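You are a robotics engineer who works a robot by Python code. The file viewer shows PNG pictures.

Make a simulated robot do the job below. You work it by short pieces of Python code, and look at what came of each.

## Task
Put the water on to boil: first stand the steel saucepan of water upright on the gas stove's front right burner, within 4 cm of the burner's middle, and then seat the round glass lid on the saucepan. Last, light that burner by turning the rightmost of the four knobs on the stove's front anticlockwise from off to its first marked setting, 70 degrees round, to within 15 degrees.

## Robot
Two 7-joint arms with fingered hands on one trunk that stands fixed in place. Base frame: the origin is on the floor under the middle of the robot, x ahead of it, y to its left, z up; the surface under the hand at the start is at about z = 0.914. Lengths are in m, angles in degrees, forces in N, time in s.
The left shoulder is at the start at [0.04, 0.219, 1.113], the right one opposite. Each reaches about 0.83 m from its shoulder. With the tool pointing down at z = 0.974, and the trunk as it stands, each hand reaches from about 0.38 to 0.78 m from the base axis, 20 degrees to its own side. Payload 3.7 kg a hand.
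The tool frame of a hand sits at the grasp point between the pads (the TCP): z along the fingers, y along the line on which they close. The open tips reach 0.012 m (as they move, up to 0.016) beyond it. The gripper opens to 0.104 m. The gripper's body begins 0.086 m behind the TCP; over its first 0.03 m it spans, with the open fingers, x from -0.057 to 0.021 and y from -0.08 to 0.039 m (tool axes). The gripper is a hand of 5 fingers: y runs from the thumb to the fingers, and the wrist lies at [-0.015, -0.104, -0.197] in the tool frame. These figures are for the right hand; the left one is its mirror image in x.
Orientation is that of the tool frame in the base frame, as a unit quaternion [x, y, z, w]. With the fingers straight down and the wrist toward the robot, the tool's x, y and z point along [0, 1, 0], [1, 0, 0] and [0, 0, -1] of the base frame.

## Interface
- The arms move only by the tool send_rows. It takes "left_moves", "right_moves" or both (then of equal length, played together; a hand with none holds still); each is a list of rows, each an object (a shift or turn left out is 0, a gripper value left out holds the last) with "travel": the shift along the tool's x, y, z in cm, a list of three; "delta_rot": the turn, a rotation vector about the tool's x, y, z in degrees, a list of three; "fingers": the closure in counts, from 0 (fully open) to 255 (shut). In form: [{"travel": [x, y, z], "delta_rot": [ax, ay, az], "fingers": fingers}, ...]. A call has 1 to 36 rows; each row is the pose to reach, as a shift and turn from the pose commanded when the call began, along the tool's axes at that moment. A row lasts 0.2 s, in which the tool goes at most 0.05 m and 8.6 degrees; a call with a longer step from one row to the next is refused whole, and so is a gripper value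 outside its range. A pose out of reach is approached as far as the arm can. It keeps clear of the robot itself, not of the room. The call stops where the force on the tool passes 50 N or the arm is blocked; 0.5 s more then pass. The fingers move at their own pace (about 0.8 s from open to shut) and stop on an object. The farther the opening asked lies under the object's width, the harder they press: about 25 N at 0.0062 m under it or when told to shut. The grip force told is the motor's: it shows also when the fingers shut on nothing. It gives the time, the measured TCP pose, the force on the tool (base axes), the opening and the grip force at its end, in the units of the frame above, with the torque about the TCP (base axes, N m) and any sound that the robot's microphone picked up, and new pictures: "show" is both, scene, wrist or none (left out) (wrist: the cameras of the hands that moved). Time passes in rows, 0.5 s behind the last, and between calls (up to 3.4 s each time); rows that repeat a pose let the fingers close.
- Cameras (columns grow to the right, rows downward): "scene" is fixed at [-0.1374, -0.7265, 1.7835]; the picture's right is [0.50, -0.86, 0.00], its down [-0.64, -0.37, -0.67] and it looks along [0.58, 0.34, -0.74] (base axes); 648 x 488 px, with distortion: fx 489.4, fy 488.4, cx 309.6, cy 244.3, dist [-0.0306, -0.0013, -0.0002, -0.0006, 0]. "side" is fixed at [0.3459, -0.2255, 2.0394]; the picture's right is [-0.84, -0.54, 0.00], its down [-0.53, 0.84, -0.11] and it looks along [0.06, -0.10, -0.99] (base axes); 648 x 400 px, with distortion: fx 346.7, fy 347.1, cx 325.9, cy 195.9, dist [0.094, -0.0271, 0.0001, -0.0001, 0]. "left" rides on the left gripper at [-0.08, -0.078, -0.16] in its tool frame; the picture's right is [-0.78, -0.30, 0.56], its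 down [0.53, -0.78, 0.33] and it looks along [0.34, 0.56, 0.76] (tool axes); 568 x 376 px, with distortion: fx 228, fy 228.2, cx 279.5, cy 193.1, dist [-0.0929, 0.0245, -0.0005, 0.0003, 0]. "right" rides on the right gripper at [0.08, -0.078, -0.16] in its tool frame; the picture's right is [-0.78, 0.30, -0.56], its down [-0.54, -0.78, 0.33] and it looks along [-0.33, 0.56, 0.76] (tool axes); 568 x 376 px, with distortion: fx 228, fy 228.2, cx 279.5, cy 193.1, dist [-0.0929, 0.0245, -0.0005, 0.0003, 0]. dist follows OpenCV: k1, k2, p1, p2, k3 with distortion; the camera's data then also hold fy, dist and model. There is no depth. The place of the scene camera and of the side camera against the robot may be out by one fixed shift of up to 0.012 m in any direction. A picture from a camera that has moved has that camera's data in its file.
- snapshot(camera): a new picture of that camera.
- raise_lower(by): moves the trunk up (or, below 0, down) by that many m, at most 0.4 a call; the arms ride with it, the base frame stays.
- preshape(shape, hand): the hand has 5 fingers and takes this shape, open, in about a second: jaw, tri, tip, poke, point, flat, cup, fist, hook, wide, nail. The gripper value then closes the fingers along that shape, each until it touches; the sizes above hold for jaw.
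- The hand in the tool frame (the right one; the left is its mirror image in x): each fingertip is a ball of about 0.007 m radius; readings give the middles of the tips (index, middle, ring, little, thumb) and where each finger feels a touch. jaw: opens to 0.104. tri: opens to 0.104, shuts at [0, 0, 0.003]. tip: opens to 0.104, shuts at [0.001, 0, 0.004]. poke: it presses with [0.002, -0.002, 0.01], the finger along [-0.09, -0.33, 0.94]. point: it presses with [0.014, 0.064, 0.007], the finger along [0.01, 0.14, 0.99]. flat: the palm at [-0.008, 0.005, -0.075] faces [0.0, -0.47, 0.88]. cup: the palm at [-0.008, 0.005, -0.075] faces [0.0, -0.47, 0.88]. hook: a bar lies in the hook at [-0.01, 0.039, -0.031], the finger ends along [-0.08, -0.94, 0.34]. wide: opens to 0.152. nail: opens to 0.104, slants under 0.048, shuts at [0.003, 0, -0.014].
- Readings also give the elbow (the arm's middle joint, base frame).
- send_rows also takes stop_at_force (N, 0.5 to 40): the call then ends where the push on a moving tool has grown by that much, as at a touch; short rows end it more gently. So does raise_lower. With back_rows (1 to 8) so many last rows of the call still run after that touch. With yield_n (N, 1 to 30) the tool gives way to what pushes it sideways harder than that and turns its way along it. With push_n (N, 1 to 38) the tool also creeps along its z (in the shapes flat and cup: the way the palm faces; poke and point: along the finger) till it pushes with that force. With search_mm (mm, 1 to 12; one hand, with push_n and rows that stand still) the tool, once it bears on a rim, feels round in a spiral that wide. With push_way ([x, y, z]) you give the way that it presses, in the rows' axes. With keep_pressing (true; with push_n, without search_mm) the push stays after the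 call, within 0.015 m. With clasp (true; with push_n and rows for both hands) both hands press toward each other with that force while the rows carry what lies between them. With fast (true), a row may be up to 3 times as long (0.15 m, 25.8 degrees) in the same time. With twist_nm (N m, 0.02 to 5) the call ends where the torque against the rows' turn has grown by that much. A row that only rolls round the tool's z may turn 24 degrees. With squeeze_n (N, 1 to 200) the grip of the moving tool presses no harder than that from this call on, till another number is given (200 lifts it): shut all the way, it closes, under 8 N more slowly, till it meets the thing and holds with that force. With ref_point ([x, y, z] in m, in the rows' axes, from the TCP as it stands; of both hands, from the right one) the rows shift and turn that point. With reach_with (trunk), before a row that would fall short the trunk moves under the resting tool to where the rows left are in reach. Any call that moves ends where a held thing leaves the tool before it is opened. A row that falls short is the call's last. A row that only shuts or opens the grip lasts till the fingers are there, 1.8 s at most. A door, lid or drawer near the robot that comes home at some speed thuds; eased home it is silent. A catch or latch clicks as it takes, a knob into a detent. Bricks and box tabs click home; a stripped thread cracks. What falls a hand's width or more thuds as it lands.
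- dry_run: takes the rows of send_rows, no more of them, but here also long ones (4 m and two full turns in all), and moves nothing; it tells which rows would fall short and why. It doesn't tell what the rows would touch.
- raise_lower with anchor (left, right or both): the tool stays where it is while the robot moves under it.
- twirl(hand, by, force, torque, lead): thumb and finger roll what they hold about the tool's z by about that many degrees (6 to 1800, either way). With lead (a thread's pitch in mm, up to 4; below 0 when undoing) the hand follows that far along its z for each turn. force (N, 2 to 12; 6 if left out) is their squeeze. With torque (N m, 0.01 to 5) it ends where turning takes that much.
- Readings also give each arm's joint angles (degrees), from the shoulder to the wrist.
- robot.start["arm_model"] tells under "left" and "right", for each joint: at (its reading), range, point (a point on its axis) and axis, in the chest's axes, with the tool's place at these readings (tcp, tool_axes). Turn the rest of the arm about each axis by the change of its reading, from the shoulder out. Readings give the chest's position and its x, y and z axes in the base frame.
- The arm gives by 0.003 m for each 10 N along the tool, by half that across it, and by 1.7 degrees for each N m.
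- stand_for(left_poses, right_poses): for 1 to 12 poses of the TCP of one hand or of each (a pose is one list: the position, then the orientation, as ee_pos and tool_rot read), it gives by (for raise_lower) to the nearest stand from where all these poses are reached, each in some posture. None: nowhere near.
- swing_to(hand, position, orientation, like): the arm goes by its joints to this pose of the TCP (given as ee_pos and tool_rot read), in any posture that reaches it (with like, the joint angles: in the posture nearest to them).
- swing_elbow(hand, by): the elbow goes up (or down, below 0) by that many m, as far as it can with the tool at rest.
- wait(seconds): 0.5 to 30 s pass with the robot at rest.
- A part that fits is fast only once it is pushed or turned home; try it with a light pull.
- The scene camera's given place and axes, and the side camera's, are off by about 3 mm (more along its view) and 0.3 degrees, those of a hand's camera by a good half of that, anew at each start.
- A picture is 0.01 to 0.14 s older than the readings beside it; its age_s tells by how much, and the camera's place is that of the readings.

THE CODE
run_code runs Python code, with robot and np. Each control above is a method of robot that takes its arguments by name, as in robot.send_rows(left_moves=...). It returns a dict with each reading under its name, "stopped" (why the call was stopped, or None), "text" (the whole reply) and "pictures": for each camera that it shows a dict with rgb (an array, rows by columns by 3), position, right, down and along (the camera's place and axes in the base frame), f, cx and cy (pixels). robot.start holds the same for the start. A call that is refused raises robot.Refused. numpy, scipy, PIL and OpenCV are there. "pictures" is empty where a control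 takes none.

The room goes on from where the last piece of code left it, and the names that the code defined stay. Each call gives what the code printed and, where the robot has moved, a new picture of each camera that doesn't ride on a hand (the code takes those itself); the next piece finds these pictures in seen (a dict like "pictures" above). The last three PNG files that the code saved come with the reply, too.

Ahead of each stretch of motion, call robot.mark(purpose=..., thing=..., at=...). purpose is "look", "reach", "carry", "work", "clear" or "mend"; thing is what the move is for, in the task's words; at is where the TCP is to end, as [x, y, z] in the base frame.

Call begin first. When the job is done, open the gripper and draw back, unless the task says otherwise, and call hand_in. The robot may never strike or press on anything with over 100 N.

Request:
begin()

```text
The code runs in /workdir/runs/start0.
time_s: 0.0
left_ee_pos: [0.3583, -0.05, 1.2307]
left_tool_rot: [0.706, 0.708, -0.001, 0.0]
left_contact_force: [0.7, 1.3, 0.0]
left_wrist_torque: [-0.01, 0.0, 0.0]
left_finger_gap: 0.1034
left_grasp_force: 0.1
left_shape: jaw
left_fingertips: [[-0.0055, 0.0581, 0.0032], [0.011, 0.0587, 0.0037], [0.028, 0.0601, -0.0005], [0.0431, 0.0565, -0.019], [0.0005, -0.0588, 0.002]]
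left_joint angles: [134.9, 8.5, -76.2, 90.8, -81.6, 104.6, -95.5]
left_elbow: [0.2603, 0.249, 1.3396]
right_ee_pos: [0.4014, -0.4334, 1.1079]
right_tool_rot: [0.707, 0.707, 0.0, 0.0]
right_contact_force: [0.2, 1.1, 0.5]
right_wrist_torque: [-0.02, 0.01, -0.02]
right_finger_gap: 0.1037
right_grasp_force: 0.1
right_shape: jaw
right_fingertips: [[0.0064, 0.058, 0.0031], [-0.0108, 0.0591, 0.0044], [-0.0277, 0.0594, -0.0002], [-0.0427, 0.057, -0.019], [0.0008, -0.0586, 0.0016]]
right_joint angles: [58.5, 76.1, -11.2, 107.7, 80.6, -104.1, 20.4]
right_elbow: [0.1135, -0.5275, 1.0855]
trunk travel left (down, up): [-0.35, 0.121]
chest position: [0.001, -0.003, 1.1113]
chest axes: [[1.0, 0.0002, -0.0009], [-0.0002, 1.0, 0.0022], [0.0009, -0.0022, 1.0]]
at 0 s; pictures: scene, side
```

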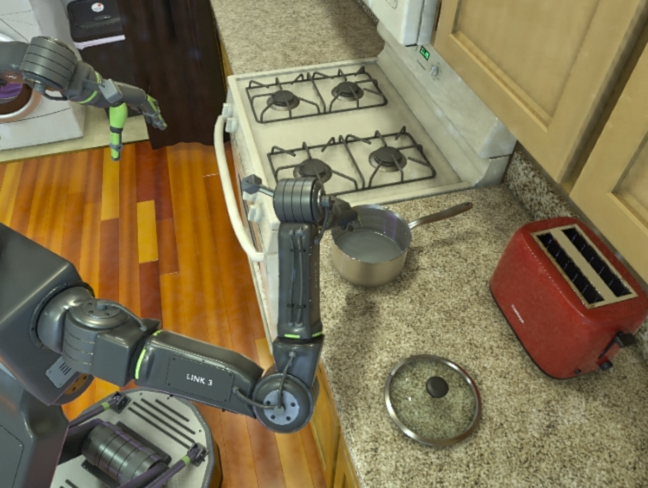

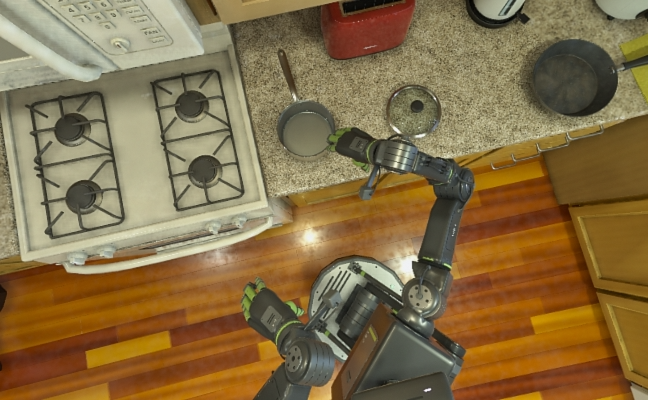

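```python
import numpy as np, cv2
from PIL import Image
s=robot.start
print(s.keys())
for k,v in s['pictures'].items():
    print(k,{a:(b if a!='rgb' else b.shape) for a,b in v.items()})
print(s['arm_model'])
print([m for m in dir(robot) if not m.startswith('_')])
for c in ['left','right']:
    r=robot.snapshot(camera=c)
    print(r.keys(), r['text'])
    p=r['pictures'][c]
    print({a:(b if a!='rgb' else b.shape) for a,b in p.items()})
    Image.fromarray(p['rgb']).resize((1136,752),Image.BICUBIC).save(f'{c}0.png')
    globals()[c+'0']=p
```

```text
dict_keys(['stopped', 'text', 'time_s', 'left_ee_pos', 'left_tool_rot', 'left_contact_force', 'left_wrist_torque', 'left_finger_gap', 'left_grasp_force', 'left_shape', 'left_fingertips', 'left_joint angles', 'left_elbow', 'right_ee_pos', 'right_tool_rot', 'right_contact_force', 'right_wrist_torque', 'right_finger_gap', 'right_grasp_force', 'right_shape', 'right_fingertips', 'right_joint angles', 'right_elbow', 'trunk travel left (down, up)', 'chest position', 'chest axes', 'pictures', 'arm_model'])
scene {'position': array([-0.1374, -0.7265,  1.7835]), 'right': array([ 0.5043, -0.8635,  0.    ]), 'down': array([-0.6396, -0.3735, -0.6719]), 'along': array([ 0.5802,  0.3388, -0.7406]), 'f': 489.4, 'cx': 309.6, 'cy': 244.3, 'fy': 488.4, 'dist': array([-0.0306, -0.0013, -0.0002, -0.0006,  0.    ]), 'model': 'radial', 'age_s': 0.09, 'rgb': (488, 648, 3)}
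right {'position': array([ 0.3225, -0.3524,  1.2688]), 'right': array([ 0.2979, -0.7765,  0.5553]), 'down': array([-0.7766, -0.5354, -0.332 ]), 'along': array([ 0.5552, -0.3323, -0.7625]), 'f': 228.0, 'cx': 279.5, 'cy': 193.1, 'fy': 228.2, 'dist': array([-0.0929,  0.0245, -0.0005,  0.0003,  0.    ]), 'model': 'radial', 'age_s': 0.014, 'rgb': (376, 568, 3)}
left {'position': array([ 0.2801, -0.1302,  1.3934]), 'right': array([-0.2957, -0.7757, -0.5574]), 'down': array([-0.7769,  0.5349, -0.3321]), 'along': array([ 0.5558,  0.3348, -0.7608]), 'f': 228.0, 'cx': 279.5, 'cy': 193.1, 'fy': 228.2, 'dist': array([-0.0929,  0.0245, -0.0005,  0.0003,  0.    ]), 'model': 'radial', 'age_s': 0.034, 'rgb': (376, 568, 3)}
side {'position': array([ 0.3459, -0.2255,  2.0394]), 'right': array([-0.8448, -0.535 ,  0.    ]), 'down': array([-0.5316,  0.8394, -0.1131]), 'along': array([ 0.0605, -0.0955, -0.9936]), 'f': 346.7, 'cx': 325.9, 'cy': 195.9, 'fy': 347.1, 'dist': array([ 0.094 , -0.0271,  0.0001, -0.0001,  0.    ]), 'model': 'radial', 'age_s': 0.08, 'rgb': (400, 648, 3)}
{'left': {'at': [134.94, 8.5, -76.22, 90.84, -81.65, 104.64, -95.53], 'range': [[-66.0, 170.0], [-23.0, 147.0], [-147.0, 147.0], [2.0, 144.0], [-164.0, 164.0], [-115.0, 115.0], [-172.0, 172.0]], 'point': [[0.039, 0.1531, 0.0003], [0.039, 0.2216, 0.0001], [0.1055, 0.2358, 0.0666], [0.2595, 0.2497, 0.2273], [0.2662, 0.1623, 0.2658], [0.2509, -0.0293, 0.3179], [0.284, -0.0294, 0.274]], 'axis': [[0.0, -1.0, 0.0022], [-0.707, 0.0016, 0.7072], [-0.6995, -0.1493, -0.6989], [0.7115, -0.237, -0.6615], [0.0772, 0.9621, -0.2616], [0.7944, 0.0992, 0.5993], [-0.6025, 0.0027, 0.7981]], 'slides': [False, False, False, False, False, False, False], 'tcp': [0.3555, -0.045, 0.1208], 'tool_axes': [[-0.0006, 1.0, -0.0038], [1.0, 0.0006, 0.0008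], [0.0008, -0.0038, -1.0]]}, 'right': {'at': [58.51, 76.09, -11.19, 107.68, 80.63, -104.11, 20.39], 'range': [[-66.0, 170.0], [-23.0, 147.0], [-147.0, 147.0], [2.0, 144.0], [-164.0, 164.0], [-115.0, 115.0], [-172.0, 172.0]], 'point': [[0.039, -0.1482, 0.001], [0.039, -0.2167, 0.0011], [0.0585, -0.3091, -0.0106], [0.1175, -0.5237, -0.0232], [0.1796, -0.51, 0.0484], [0.2948, -0.4421, 0.196], [0.3279, -0.4423, 0.1521]], 'axis': [[0.0, -1.0, 0.0022], [-0.5215, -0.0019, -0.8533], [0.2051, -0.971, -0.1232], [-0.7113, -0.2343, 0.6627], [0.5783, 0.3408, 0.7412], [0.2785, -0.9365, 0.2133], [0.6026, -0.0025, -0.798]], 'slides': [False, False, False, False, False, False, False], 'tcp': [0.3994, -0.4278, -0.0012], 'tool_axes': [[-0.0005, 1.0, -0.0035], [1.0, 0.0005, 0.001], [0.001, -0.0035, -1.0]]}}
['Refused', 'start']
dict_keys(['stopped', 'text', 'taken', 'pictures']) taken
{'position': array([ 0.2801, -0.1302,  1.3934]), 'right': array([-0.2957, -0.7757, -0.5574]), 'down': array([-0.7769,  0.5349, -0.3321]), 'along': array([ 0.5558,  0.3348, -0.7608]), 'f': 228.0, 'cx': 279.5, 'cy': 193.1, 'fy': 228.2, 'dist': array([-0.0929,  0.0245, -0.0005,  0.0003,  0.    ]), 'model': 'radial', 'age_s': 0.034, 'rgb': (376, 568, 3)}
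dict_keys(['stopped', 'text', 'taken', 'pictures']) taken
{'position': array([ 0.3225, -0.3524,  1.2688]), 'right': array([ 0.2979, -0.7765,  0.5553]), 'down': array([-0.7766, -0.5354, -0.332 ]), 'along': array([ 0.5552, -0.3323, -0.7625]), 'f': 228.0, 'cx': 279.5, 'cy': 193.1, 'fy': 228.2, 'dist': array([-0.0929,  0.0245, -0.0005,  0.0003,  0.    ]), 'model': 'radial', 'age_s': 0.014, 'rgb': (376, 568, 3)}
at 0 s; pictures: left0.png, right0.png
```

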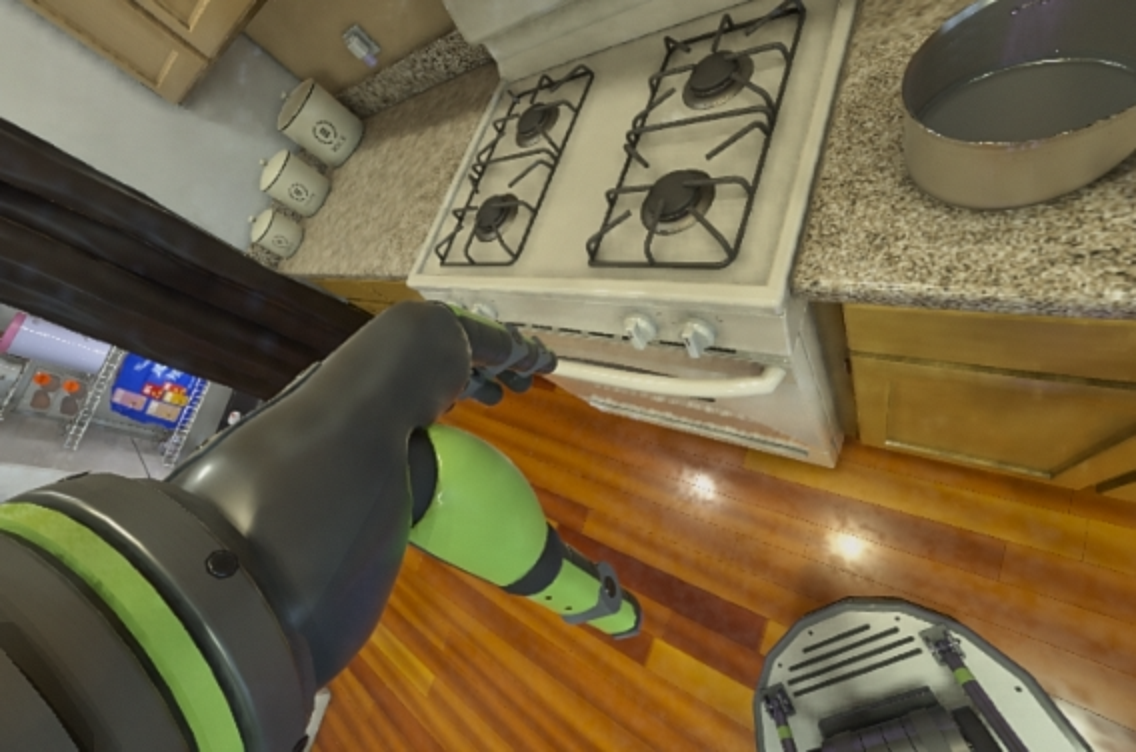

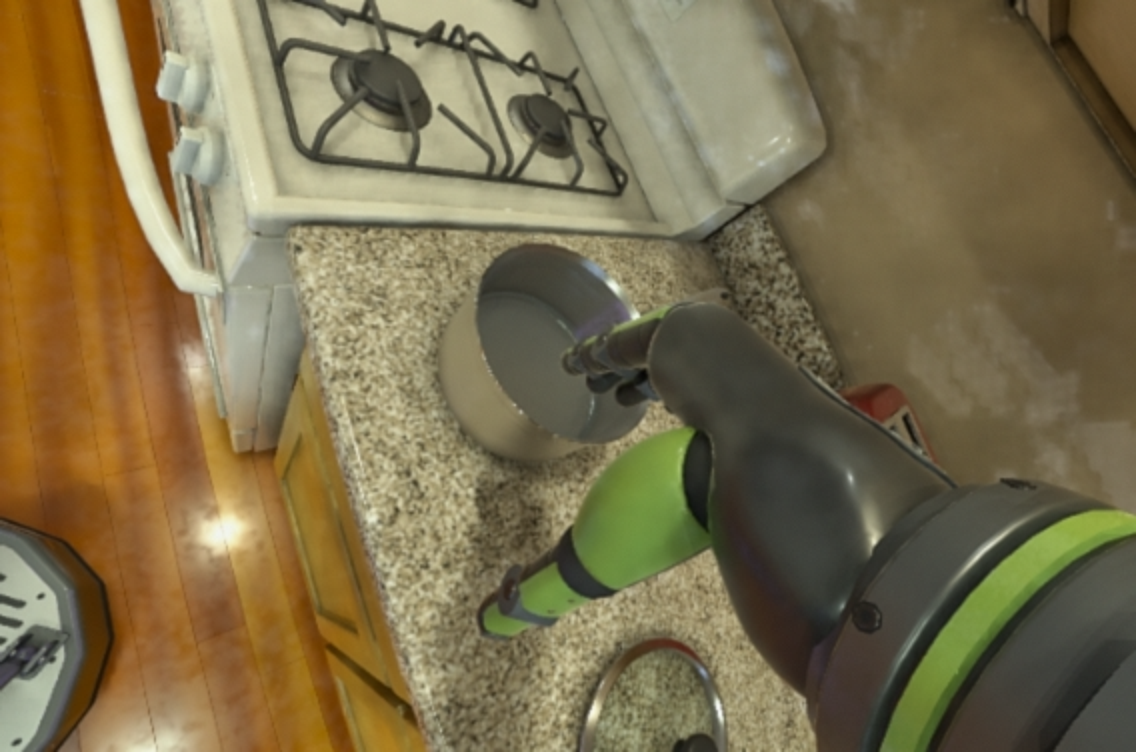

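```python
from scipy.spatial.transform import Rotation as Rot
from scipy.optimize import least_squares
from PIL import ImageDraw
P0=dict(s['pictures'])
def K(p): return np.array([[p['f'],0,p['cx']],[0,p['fy'],p['cy']],[0,0,1.]])
def Rm(p): return np.array([p['right'],p['down'],p['along']])
def ray(p,uv):
    x=cv2.undistortPointsIter(np.array([[uv]],float),K(p),np.array(p['dist']),None,None,(3,100,1e-9))[0,0]
    d=Rm(p).T@np.array([x[0],x[1],1]); return d/np.linalg.norm(d)
def proj(p,X):
    X=np.atleast_2d(X).astype(float)
    c=(X-p['position'])@Rm(p).T
    return cv2.projectPoints(c,np.zeros(3),np.zeros(3),K(p),np.array(p['dist']))[0][:,0]
def onz(p,uv,z):
    d=ray(p,uv); return p['position']+d*(z-p['position'][2])/d[2]
def tri(*obs):
    A=np.zeros((3,3));b=np.zeros(3)
    for p,uv in obs:
        d=ray(p,uv);M=np.eye(3)-np.outer(d,d);A+=M;b+=M@p['position']
    X=np.linalg.solve(A,b)
    return X,[np.round(proj(p,X)[0]-uv,1).tolist() for p,uv in obs]
def crop(p,box,k,name,pts=None,grid=10):
    x0,y0,x1,y1=box
    im=Image.fromarray(p['rgb']).crop(box).resize(((x1-x0)*k,(y1-y0)*k),Image.BICUBIC)
    d=ImageDraw.Draw(im)
    if grid:
      for x in range((x0//grid+1)*grid,x1,grid):
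        X=(x-x0+.5)*k; d.line([X,0,X,8],fill=(255,0,0)); d.text((X-8,10),str(x),fill=(255,255,0))
        for y in range((y0//grid+1)*grid,y1,grid):
            Y=(y-y0+.5)*k; d.ellipse([X-1,Y-1,X+1,Y+1],fill=(0,255,255))
      for y in range((y0//grid+1)*grid,y1,grid):
        Y=(y-y0+.5)*k; d.line([0,Y,8,Y],fill=(255,0,0)); d.text((10,Y-5),str(y),fill=(255,255,0))
    if pts is not None:
        for u,v in pts:
            X=(u-x0+.5)*k;Y=(v-y0+.5)*k; d.ellipse([X-1.5,Y-1.5,X+1.5,Y+1.5],fill=(255,0,255))
    if name: im.save(name)
    return im
np.set_printoptions(precision=4,suppress=True)
crop(P0['scene'],(320,185,485,300),7,'a.png')
crop(P0['side'],(255,35,455,175),6,'b.png')
crop(P0['scene'],(370,340,500,460),7,'c.png')
```

```text
at 0 s; pictures: a.png, b.png, c.png
```

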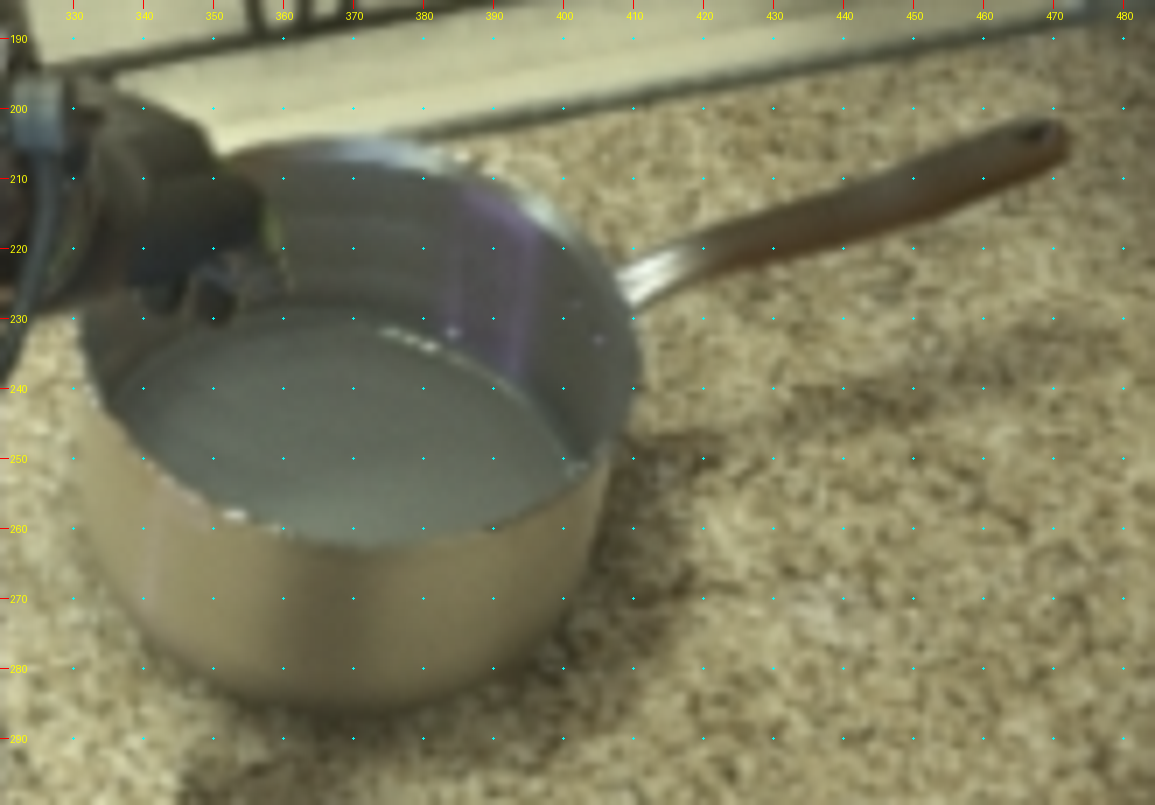

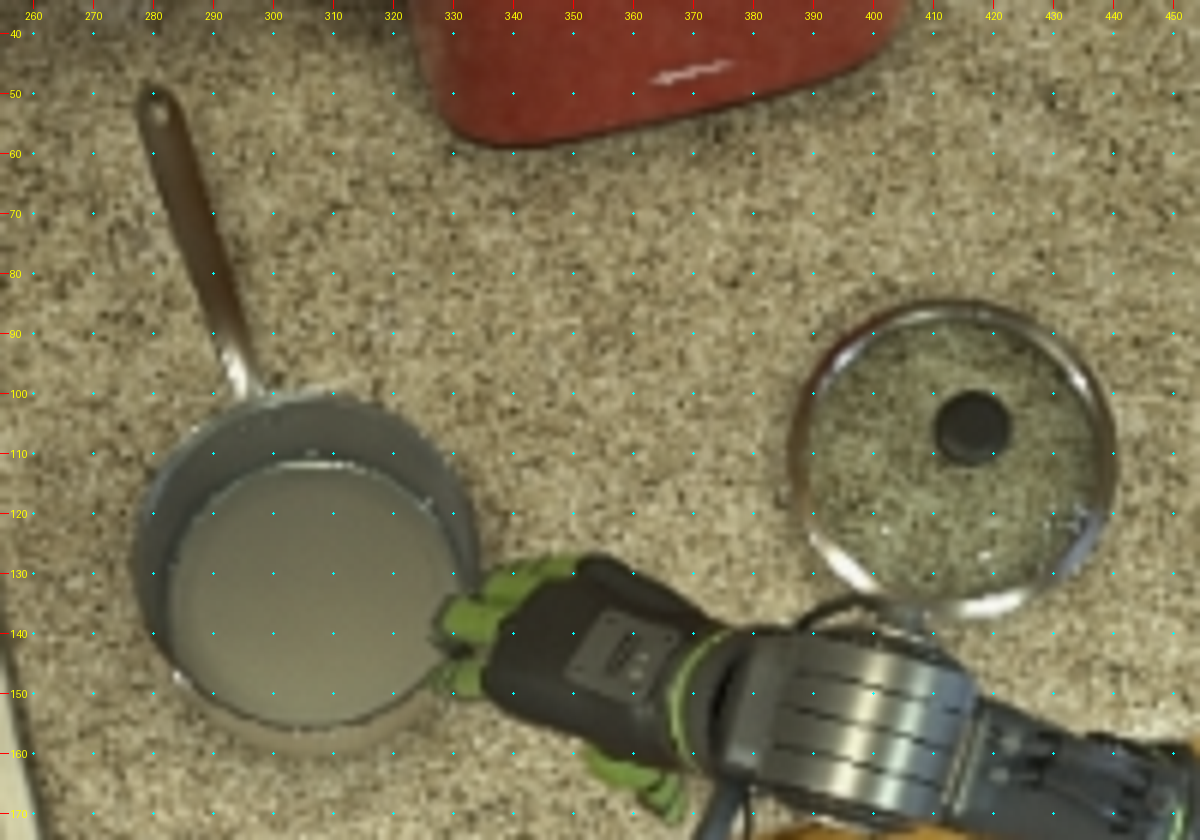

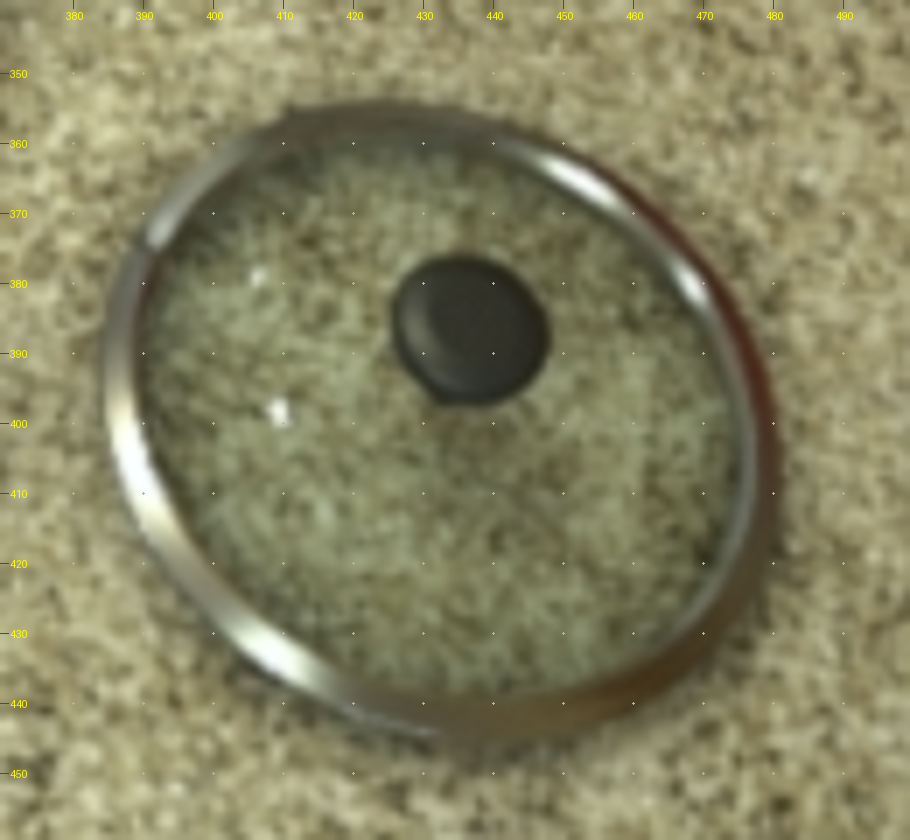

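```python
crop(P0['scene'],(225,120,445,240),5,'a.png')
crop(P0['side'],(140,60,290,250),5,'b.png')
crop(P0['left'],(280,0,568,200),4,'c.png')
```

```text
at 0 s; pictures: a.png, b.png, c.png
```

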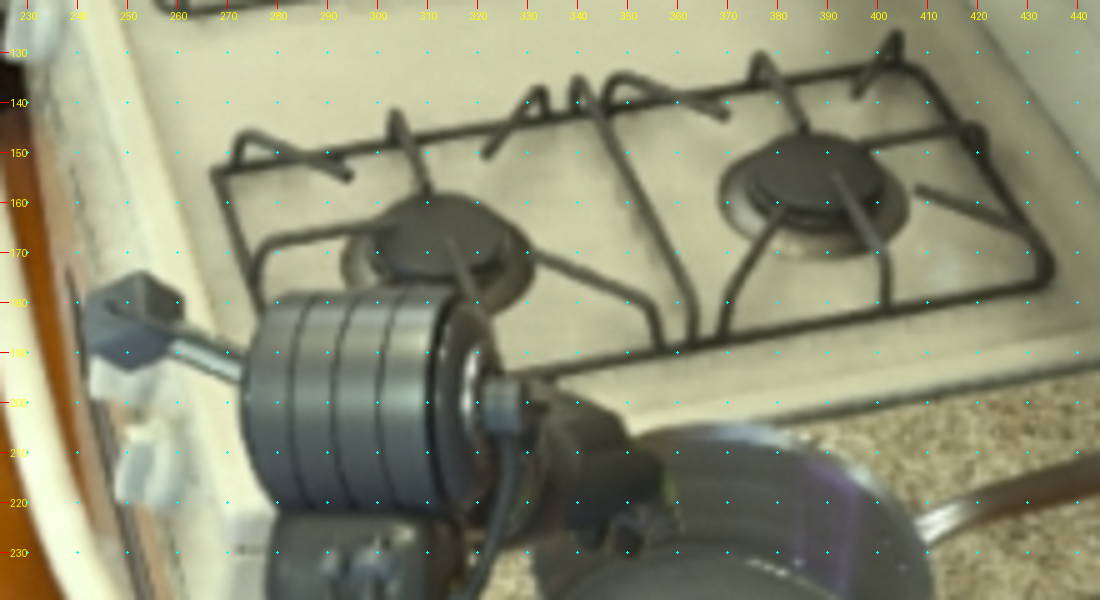

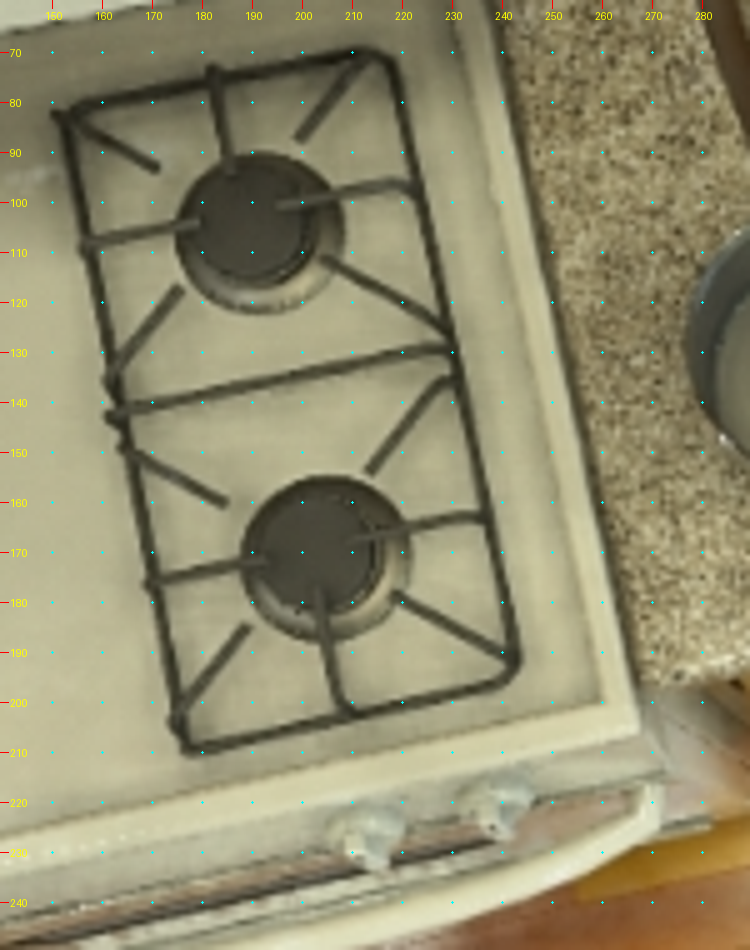

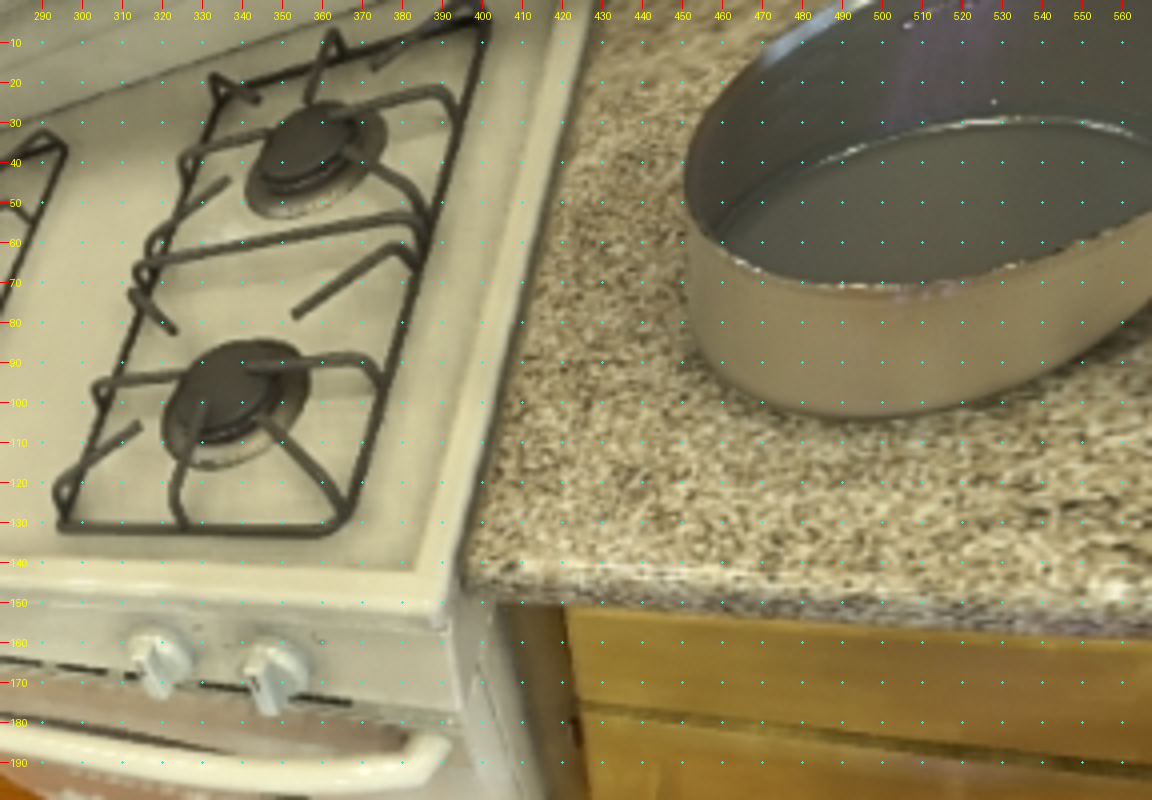

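```python
crop(P0['right'],(60,0,240,130),6,'a.png')
crop(P0['right'],(200,100,380,250),6,'b.png')
crop(P0['right'],(270,300,390,376),8,'c.png')
```

```text
at 0 s; pictures: a.png, b.png, c.png
```

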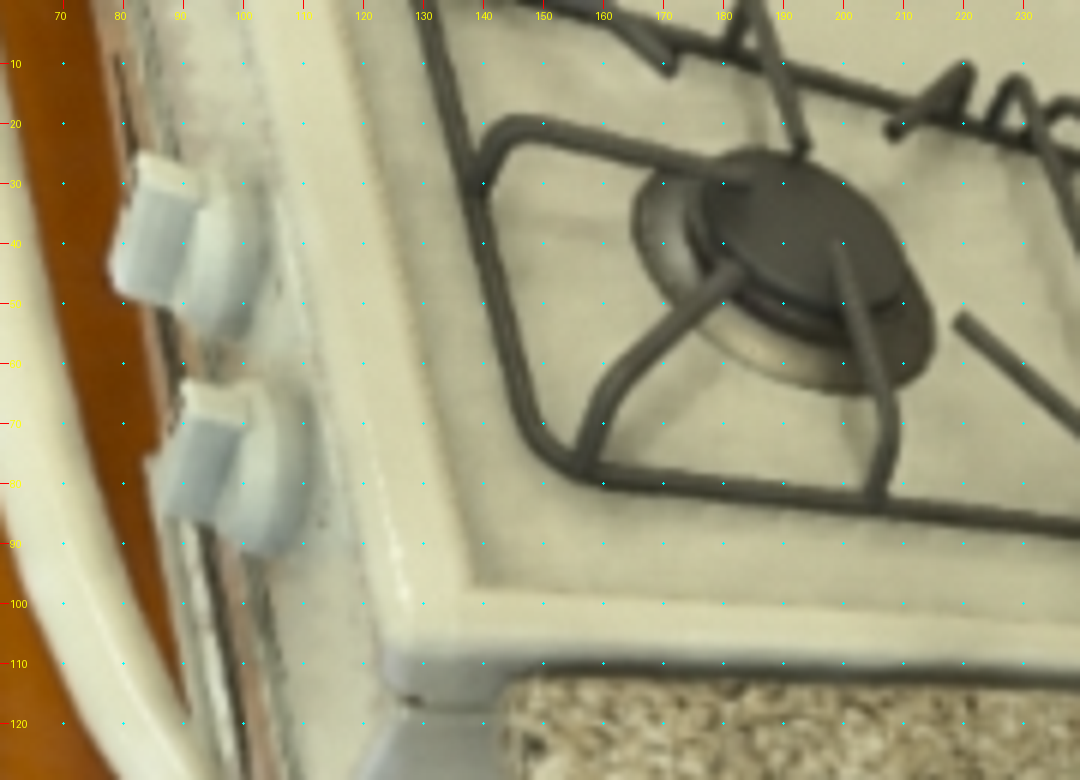

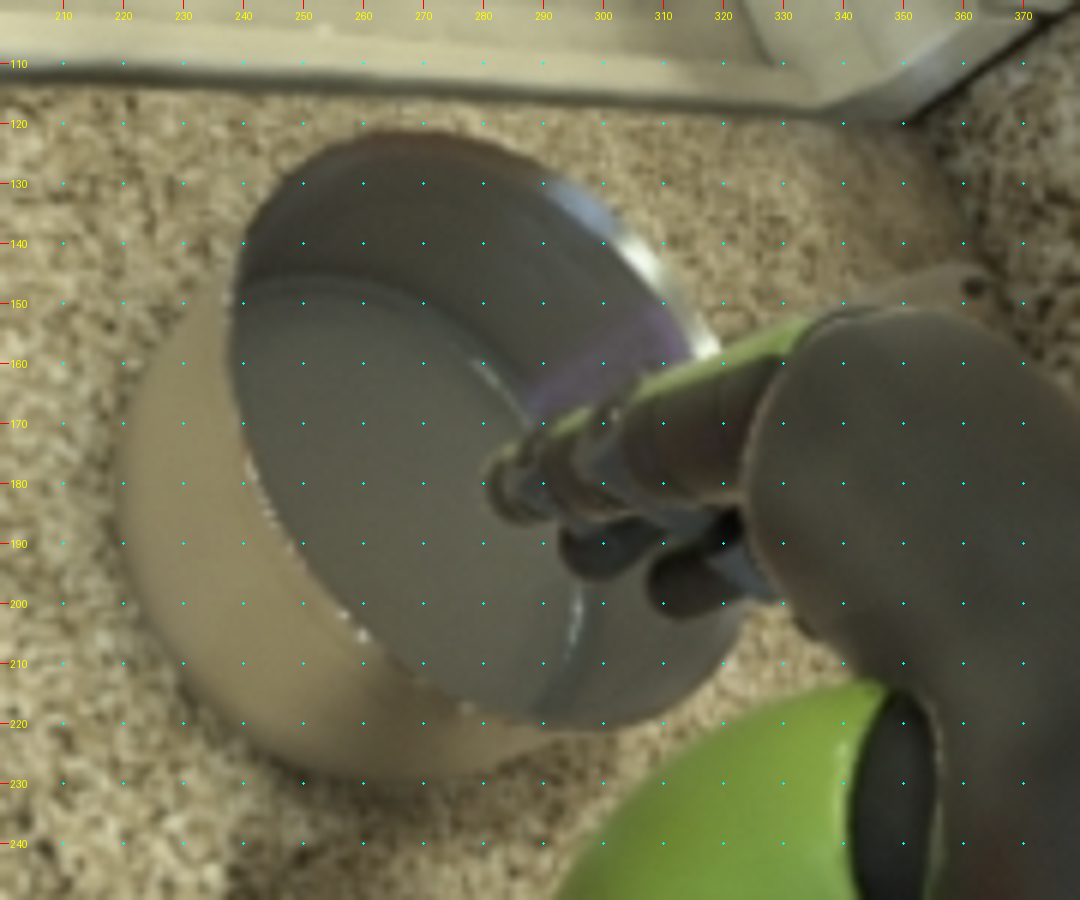

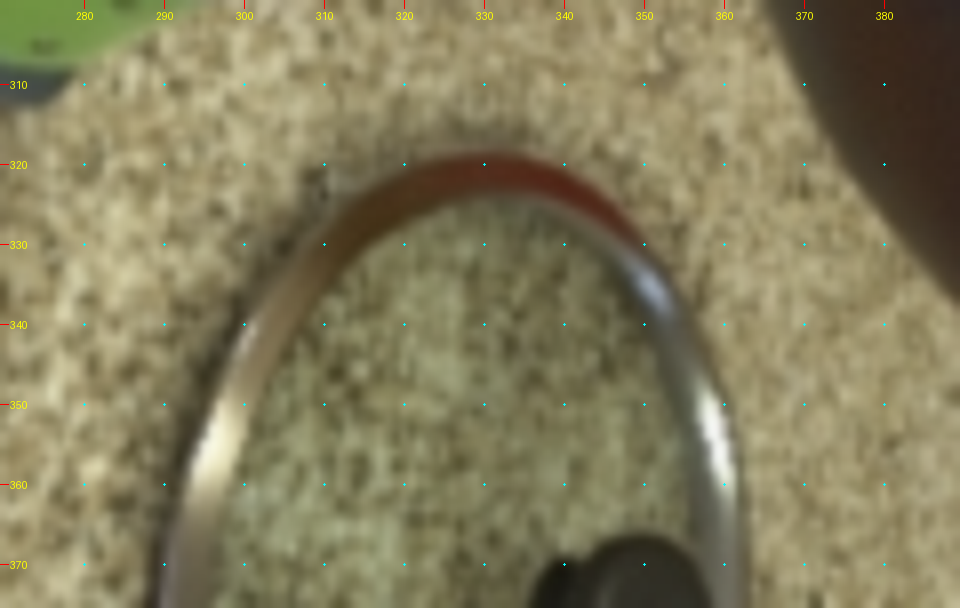

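```python
F={'br':dict(scene=(331,170.3),side=(213.5,154),left=(353,78.5),right=(219.5,53)),
'bl':dict(scene=(322,150.5),side=(184.5,160),left=(323,82.5),right=(208,21.5)),
'fl':dict(scene=(294.5,155),side=(189,185),left=(314,106),right=(171.5,11.5)),
'r':dict(scene=(315.5,170),side=(211,167),left=(341.5,91.5),right=(199,40.5)),
'fr':dict(side=(218.5,178.5),left=(345.5,105),right=(182.5,44.5)),
'cap':dict(scene=(312.3,166.5),side=(202.5,169),left=(336,95.5),right=(193,38)),
'hole':dict(scene=(468,203.5),side=(281,53),right=(361.7,147)),
'cornerFL':dict(scene=(268,154.5),side=(177,209.5),left=(295,131)),
'cap2':dict(scene=(387.5,154),side=(188.5,103.5),left=(356.5,34.5),right=(273,58)),
}
for k,f in F.items():
    print(k)
    for sub in (['scene','side'],['left','right'],list(f)):
        if all(c in f for c in sub): print('   ',sub,*tri(*[(P0[c],f[c]) for c in sub]))
rim={'scene':[(355,206),(370,204),(385,206.5),(400,215.5),(408,226),(411,236),(409,245),(402,253.5),(390,260),(375,262.5),(360,260.5),(345,254),(335,244),(331,233)],
'side':[(277,127),(279.5,115),(287,105),(305,99),(320,103),(330,113),(334.5,127),(320,152.5),(305,156.3),(290,152),(281,142)],
'right':[(268,121),(280,123.5),(292,129),(305,139.5),(315,152),(320,160),(322,203),(312,216),(298,221.3),(285,219.5),(270,213),(258,203),(247,188),(240,172),(238,155),(240,140),(250,127)],
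'left':[(451,45),(455,30),(465,17),(480,5),(454,56),(465,65.5),(480,70),(500,72),(520,70),(540,64.5),(560,56)]}
def fitcirc(obs,x0,P=P0,fix=None):
    def res(x):
        r=[]
        for c,pts in obs.items():
            for uv in pts:
                X=onz(P[c],uv,x[2] if fix is None else fix); r.append(np.hypot(*(X[:2]-x[:2]))-x[3])
        return np.array(r)
    o=least_squares(res,x0); return o.x,np.std(o.fun)
for sub in (['scene','side'],['left','right'],list(rim)):
    print(sub,fitcirc({c:rim[c] for c in sub},[.55,-.35,1.0,.09]))
lid={'scene':[(384,390),(388,376),(398,364),(410,356),(425,354),(445,358),(462,368),(475,384),(481,405),(478,422),(466,437),(445,445),(425,443),(405,434),(392,420),(385,403)],
'side':[(385.5,110),(389,98),(400,87.5),(413,84),(427,88),(437,98),(440.5,112),(437,125),(428,134),(415,137.5),(398,133.5),(389,124)],
'right':[(289.5,370),(293,355),(300,339),(310,327),(320,320.5),(330,318.3),(340,320.5),(350,329),(357,341),(361.5,355),(363,370)]}
for sub in (['scene','side'],list(lid)):
    print(sub,fitcirc({c:lid[c] for c in sub},[.45,-.65,.92,.09]))
print('knob',tri((P0['scene'],(437.5,386)),(P0['side'],(416.7,105.6))))
```

```text
br
    ['scene', 'side'] [ 0.7901 -0.2525  0.9365] [[0.1, -0.1], [0.0, 0.1]]
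    ['left', 'right'] [ 0.7847 -0.2474  0.9364] [[0.2, 0.8], [0.8, -0.6]]
    ['scene', 'side', 'left', 'right'] [ 0.7918 -0.2495  0.9321] [[-0.6, 0.5], [-0.5, 0.9], [0.1, 0.1], [2.3, 0.2]]
bl
    ['scene', 'side'] [ 0.8562 -0.1873  0.9351] [[0.1, -0.0], [0.0, 0.1]]
    ['left', 'right'] [ 0.8463 -0.1823  0.9386] [[0.3, 0.9], [0.9, -0.7]]
    ['scene', 'side', 'left', 'right'] [ 0.857  -0.1839  0.9321] [[-0.8, 0.3], [-0.4, 1.0], [0.1, 0.2], [2.8, 0.7]]
fl
    ['scene', 'side'] [ 0.8    -0.1291  0.9336] [[-0.3, 0.1], [-0.0, -0.2]]
    ['left', 'right'] [ 0.7948 -0.1241  0.9345] [[0.4, 0.9], [1.0, -0.9]]
    ['scene', 'side', 'left', 'right'] [ 0.8005 -0.1256  0.931 ] [[-1.2, 0.3], [-0.5, 0.7], [0.6, 0.2], [2.8, 0.4]]
r
    ['scene', 'side'] [ 0.7746 -0.2131  0.9324] [[0.2, -0.1], [0.0, 0.1]]
    ['left', 'right'] [ 0.7686 -0.2037  0.9397] [[0.2, 0.7], [0.7, -0.6]]
    ['scene', 'side', 'left', 'right'] [ 0.7752 -0.208   0.933 ] [[-1.3, -1.0], [-1.1, 1.3], [1.3, 0.0], [3.1, 2.2]]
fr
    ['left', 'right'] [ 0.7248 -0.1906  0.9378] [[-0.0, -0.2], [-0.2, 0.1]]
    ['side', 'left', 'right'] [ 0.7316 -0.1917  0.9327] [[-0.0, 1.3], [-0.3, -0.7], [1.6, 1.2]]
cap
    ['scene', 'side'] [ 0.7968 -0.1919  0.9211] [[0.7, -0.2], [0.1, 0.6]]
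    ['left', 'right'] [ 0.7791 -0.1876  0.9289] [[0.4, 1.1], [1.2, -1.0]]
    ['scene', 'side', 'left', 'right'] [ 0.7963 -0.1885  0.9175] [[-0.5, 0.5], [0.1, 1.8], [-0.5, 0.3], [4.1, 0.7]]
hole
    ['scene', 'side'] [ 0.7627 -0.625   1.0108] [[-0.3, 0.1], [-0.0, -0.2]]
    ['scene', 'side', 'right'] [ 0.7648 -0.6251  1.0068] [[-0.3, 0.8], [-0.4, 0.0], [0.7, -0.2]]
cornerFL
    ['scene', 'side'] [ 0.7981 -0.0397  0.9025] [[0.1, -0.0], [0.0, 0.1]]
    ['scene', 'side', 'left'] [ 0.7991 -0.0383  0.9016] [[-0.1, -0.1], [-0.4, 0.3], [0.6, -0.2]]
cap2
    ['scene', 'side'] [ 0.958  -0.3482  0.9187] [[0.6, -0.3], [0.1, 0.6]]
    ['left', 'right'] [ 0.937  -0.3433  0.9267] [[0.3, 1.6], [1.4, -0.9]]
    ['scene', 'side', 'left', 'right'] [ 0.9585 -0.3471  0.9152] [[0.2, 0.5], [0.2, 1.2], [-1.0, 1.2], [2.6, -0.1]]
['scene', 'side'] (array([ 0.5731, -0.4684,  1.0052,  0.0884]), np.float64(0.0012918598029070037))
['left', 'right'] (array([ 0.5672, -0.4653,  1.0036,  0.0884]), np.float64(0.0018408829079861629))
['scene', 'side', 'right', 'left'] (array([ 0.5725, -0.4675,  1.0006,  0.0891]), np.float64(0.0030427385235134983))
['scene', 'side'] (array([ 0.3212, -0.7236,  0.9223,  0.0899]), np.float64(0.0011036205878264705))
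['scene', 'side', 'right'] (array([ 0.3201, -0.7233,  0.9198,  0.0894]), np.float64(0.0026863806920018893))
knob (array([ 0.3216, -0.7245,  0.9677]), [[0.5, -0.1], [-0.0, 0.3]])
at 0 s; pictures: none, as the robot has not moved
```

```python
crop(P0['scene'],(470,200,648,390),5,'a.png')
crop(P0['side'],(225,0,435,110),5,'b.png')
wat={'scene':[(337,238),(345,232),(360,229.5),(375,231.5),(385,235),(395,241),(402,249)],
'side':[(283,130),(287,119),(296,113),(308,111.7),(318,113.5),(326,119),(330,127)],
'right':[(245,147.5),(255,146.5),(268,151),(280,161),(287,170),(296,200),(294.5,210)],
'left':[(462,53),(475,43.5),(492,37),(510,32),(530,29.5),(555,31)]}
for sub in (['scene','side'],['left','right']):
    print(sub,fitcirc({c:wat[c] for c in sub},[.57,-.467,.95,.085]))
# handle centre line
for a,b in [((409,226),(295.5,100)),((420,221),(292,89)),((445,213.5),(286,69)),((468,204.5),(280.8,52))]:
    print(tri((P0['scene'],a),(P0['side'],b)))
print('counter edge',[onz(P0['side'],uv,.914) for uv in [(268,197),(330,184),(480,153),(600,125)]])
print('stove right edge',[onz(P0['side'],uv,.92) for uv in [(267,205),(238,60)]])
```

```text
['scene', 'side'] (array([ 0.5718, -0.4647,  0.9228,  0.0861]), np.float64(0.002281741885637702))
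['left', 'right'] (array([ 0.5714, -0.4663,  0.9175,  0.0846]), np.float64(0.003273191722715105))
(array([ 0.6512, -0.5299,  0.9864]), [[0.5, -0.2], [0.0, 0.4]])
(array([ 0.6753, -0.549 ,  0.993 ]), [[1.8, -0.7], [0.2, 1.5]])
(array([ 0.7239, -0.591 ,  0.9971]), [[1.9, -0.8], [0.1, 1.6]])
(array([ 0.7649, -0.6268,  1.0077]), [[0.5, -0.2], [0.0, 0.4]])
counter edge [array([ 0.5718, -0.2297,  0.914 ]), array([ 0.4241, -0.374 ,  0.914 ]), array([ 0.0659, -0.7205,  0.914 ]), array([-0.2029, -0.9939,  0.914 ])]
stove right edge [array([ 0.559 , -0.2063,  0.92  ]), array([ 0.9057, -0.5613,  0.92  ])]
at 0 s; pictures: a.png, b.png
```

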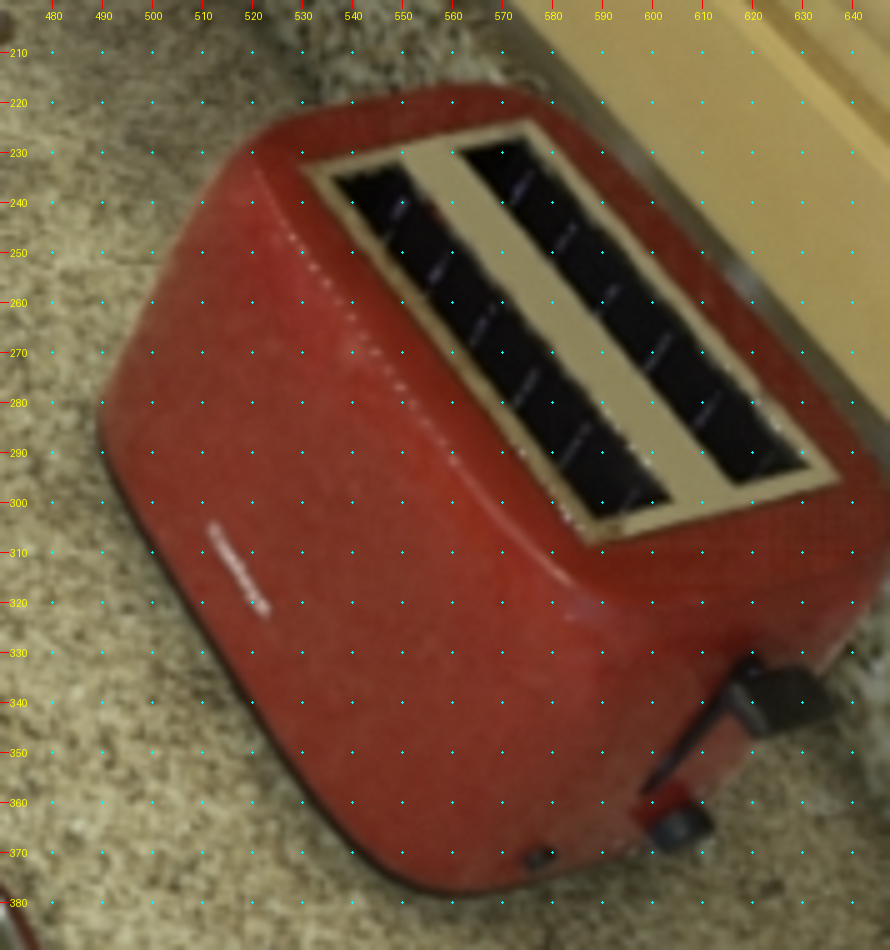

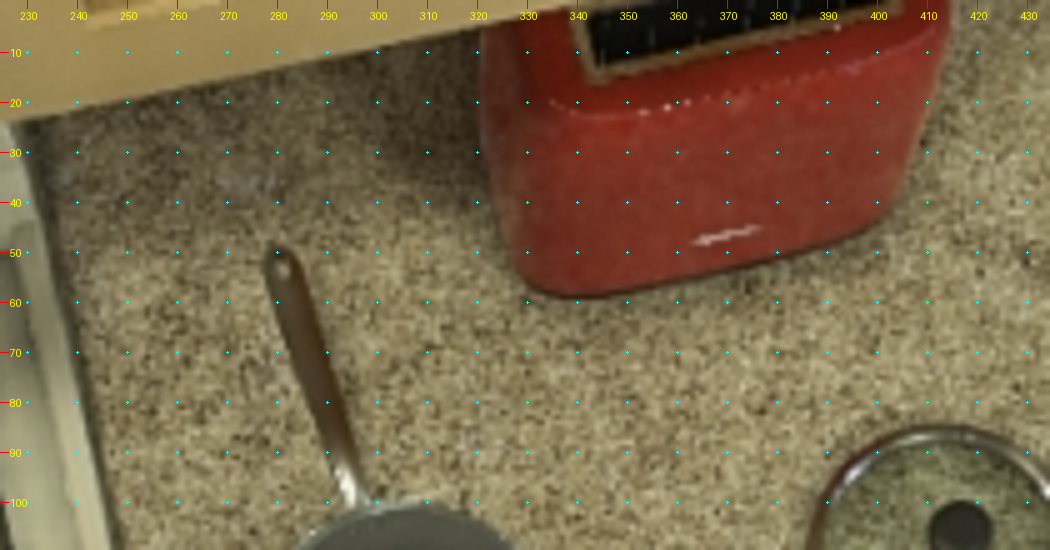

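```python
def enh(p,box,k,lo,hi):
    a=np.array(Image.fromarray(p['rgb']).crop(box).resize(((box[2]-box[0])*k,(box[3]-box[1])*k),Image.BICUBIC)).astype(float)
    return Image.fromarray(np.clip((a-lo)/(hi-lo)*255,0,255).astype(np.uint8))
W=Image.new('RGB',(1300,1100))
W.paste(enh(P0['scene'],(325,195,420,290),6,40,140),(0,0))
W.paste(enh(P0['side'],(270,92,342,164),8,40,150),(600,0))
W.paste(enh(P0['left'],(445,0,568,105),5,40,130),(0,575))
W.paste(enh(P0['right'],(215,115,330,232),4,40,130),(650,590))
W.save('a.png')
def ortho(p,z,xr=(0.1,1.1),yr=(-1.0,0.2),res=.00125,grid=.05):
    xs=np.arange(xr[1],xr[0],-res); ys=np.arange(yr[1],yr[0],-res)
    X,Y=np.meshgrid(xs,ys,indexing='ij')
    pts=np.stack([X.ravel(),Y.ravel(),np.full(X.size,z)],1)
    c=(pts-p['position'])@Rm(p).T; x=c[:,0]/c[:,2]; y=c[:,1]/c[:,2]; r2=x*x+y*y; d=p['dist']
    f=1+d[0]*r2+d[1]*r2*r2
    u=(x*f+2*d[2]*x*y+d[3]*(r2+2*x*x))*p['f']+p['cx']; v=(y*f+d[2]*(r2+2*y*y)+2*d[3]*x*y)*p['fy']+p['cy']
    u[c[:,2]<.02]=-9
    im=Image.fromarray(cv2.remap(p['rgb'],u.reshape(X.shape).astype(np.float32),v.reshape(X.shape).astype(np.float32),cv2.INTER_CUBIC))
    dr=ImageDraw.Draw(im)
    for gx in np.arange(np.ceil(xr[0]/grid)*grid,xr[1],grid):
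        dr.text((2,(xr[1]-gx)/res-5),f'{gx:.2f}',fill=(255,255,0))
        for gy in np.arange(np.ceil(yr[0]/grid)*grid,yr[1],grid):
            a,b=(yr[1]-gy)/res,(xr[1]-gx)/res; dr.ellipse([a-1.5,b-1.5,a+1.5,b+1.5],fill=(0,255,255))
    for gy in np.arange(np.ceil(yr[0]/grid)*grid,yr[1],grid): dr.text(((yr[1]-gy)/res-12,2),f'{gy:.2f}',fill=(255,255,0))
    return im
ortho(P0['side'],.914).save('b.png')
print('toaster base',[onz(P0['side'],uv,.92) for uv in [(328,54),(335,59),(345,59),(395,47),(403,42)]])
print([onz(P0['scene'],uv,.92) for uv in [(489,285),(493,298),(540,370)]])
print('toaster top',tri((P0['scene'],(529,232)),(P0['side'],(342,16.5))),tri((P0['scene'],(588,309)),(P0['side'],(405,3))))
```

```text
toaster base [array([ 0.6643, -0.7415,  0.92  ]), array([ 0.6353, -0.7395,  0.92  ]), array([ 0.6069, -0.7573,  0.92  ]), array([ 0.4868, -0.8806,  0.92  ]), array([ 0.4732, -0.9091,  0.92  ])]
[array([ 0.6346, -0.738 ,  0.92  ]), array([ 0.6038, -0.756 ,  0.92  ]), array([ 0.4794, -0.8859,  0.92  ])]
toaster top (array([ 0.6349, -0.7664,  1.1066]), [[0.7, -0.3], [-0.0, 0.5]]) (array([ 0.5073, -0.8976,  1.1009]), [[-0.1, 0.0], [-0.0, -0.0]])
at 0 s; pictures: a.png, b.png
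```

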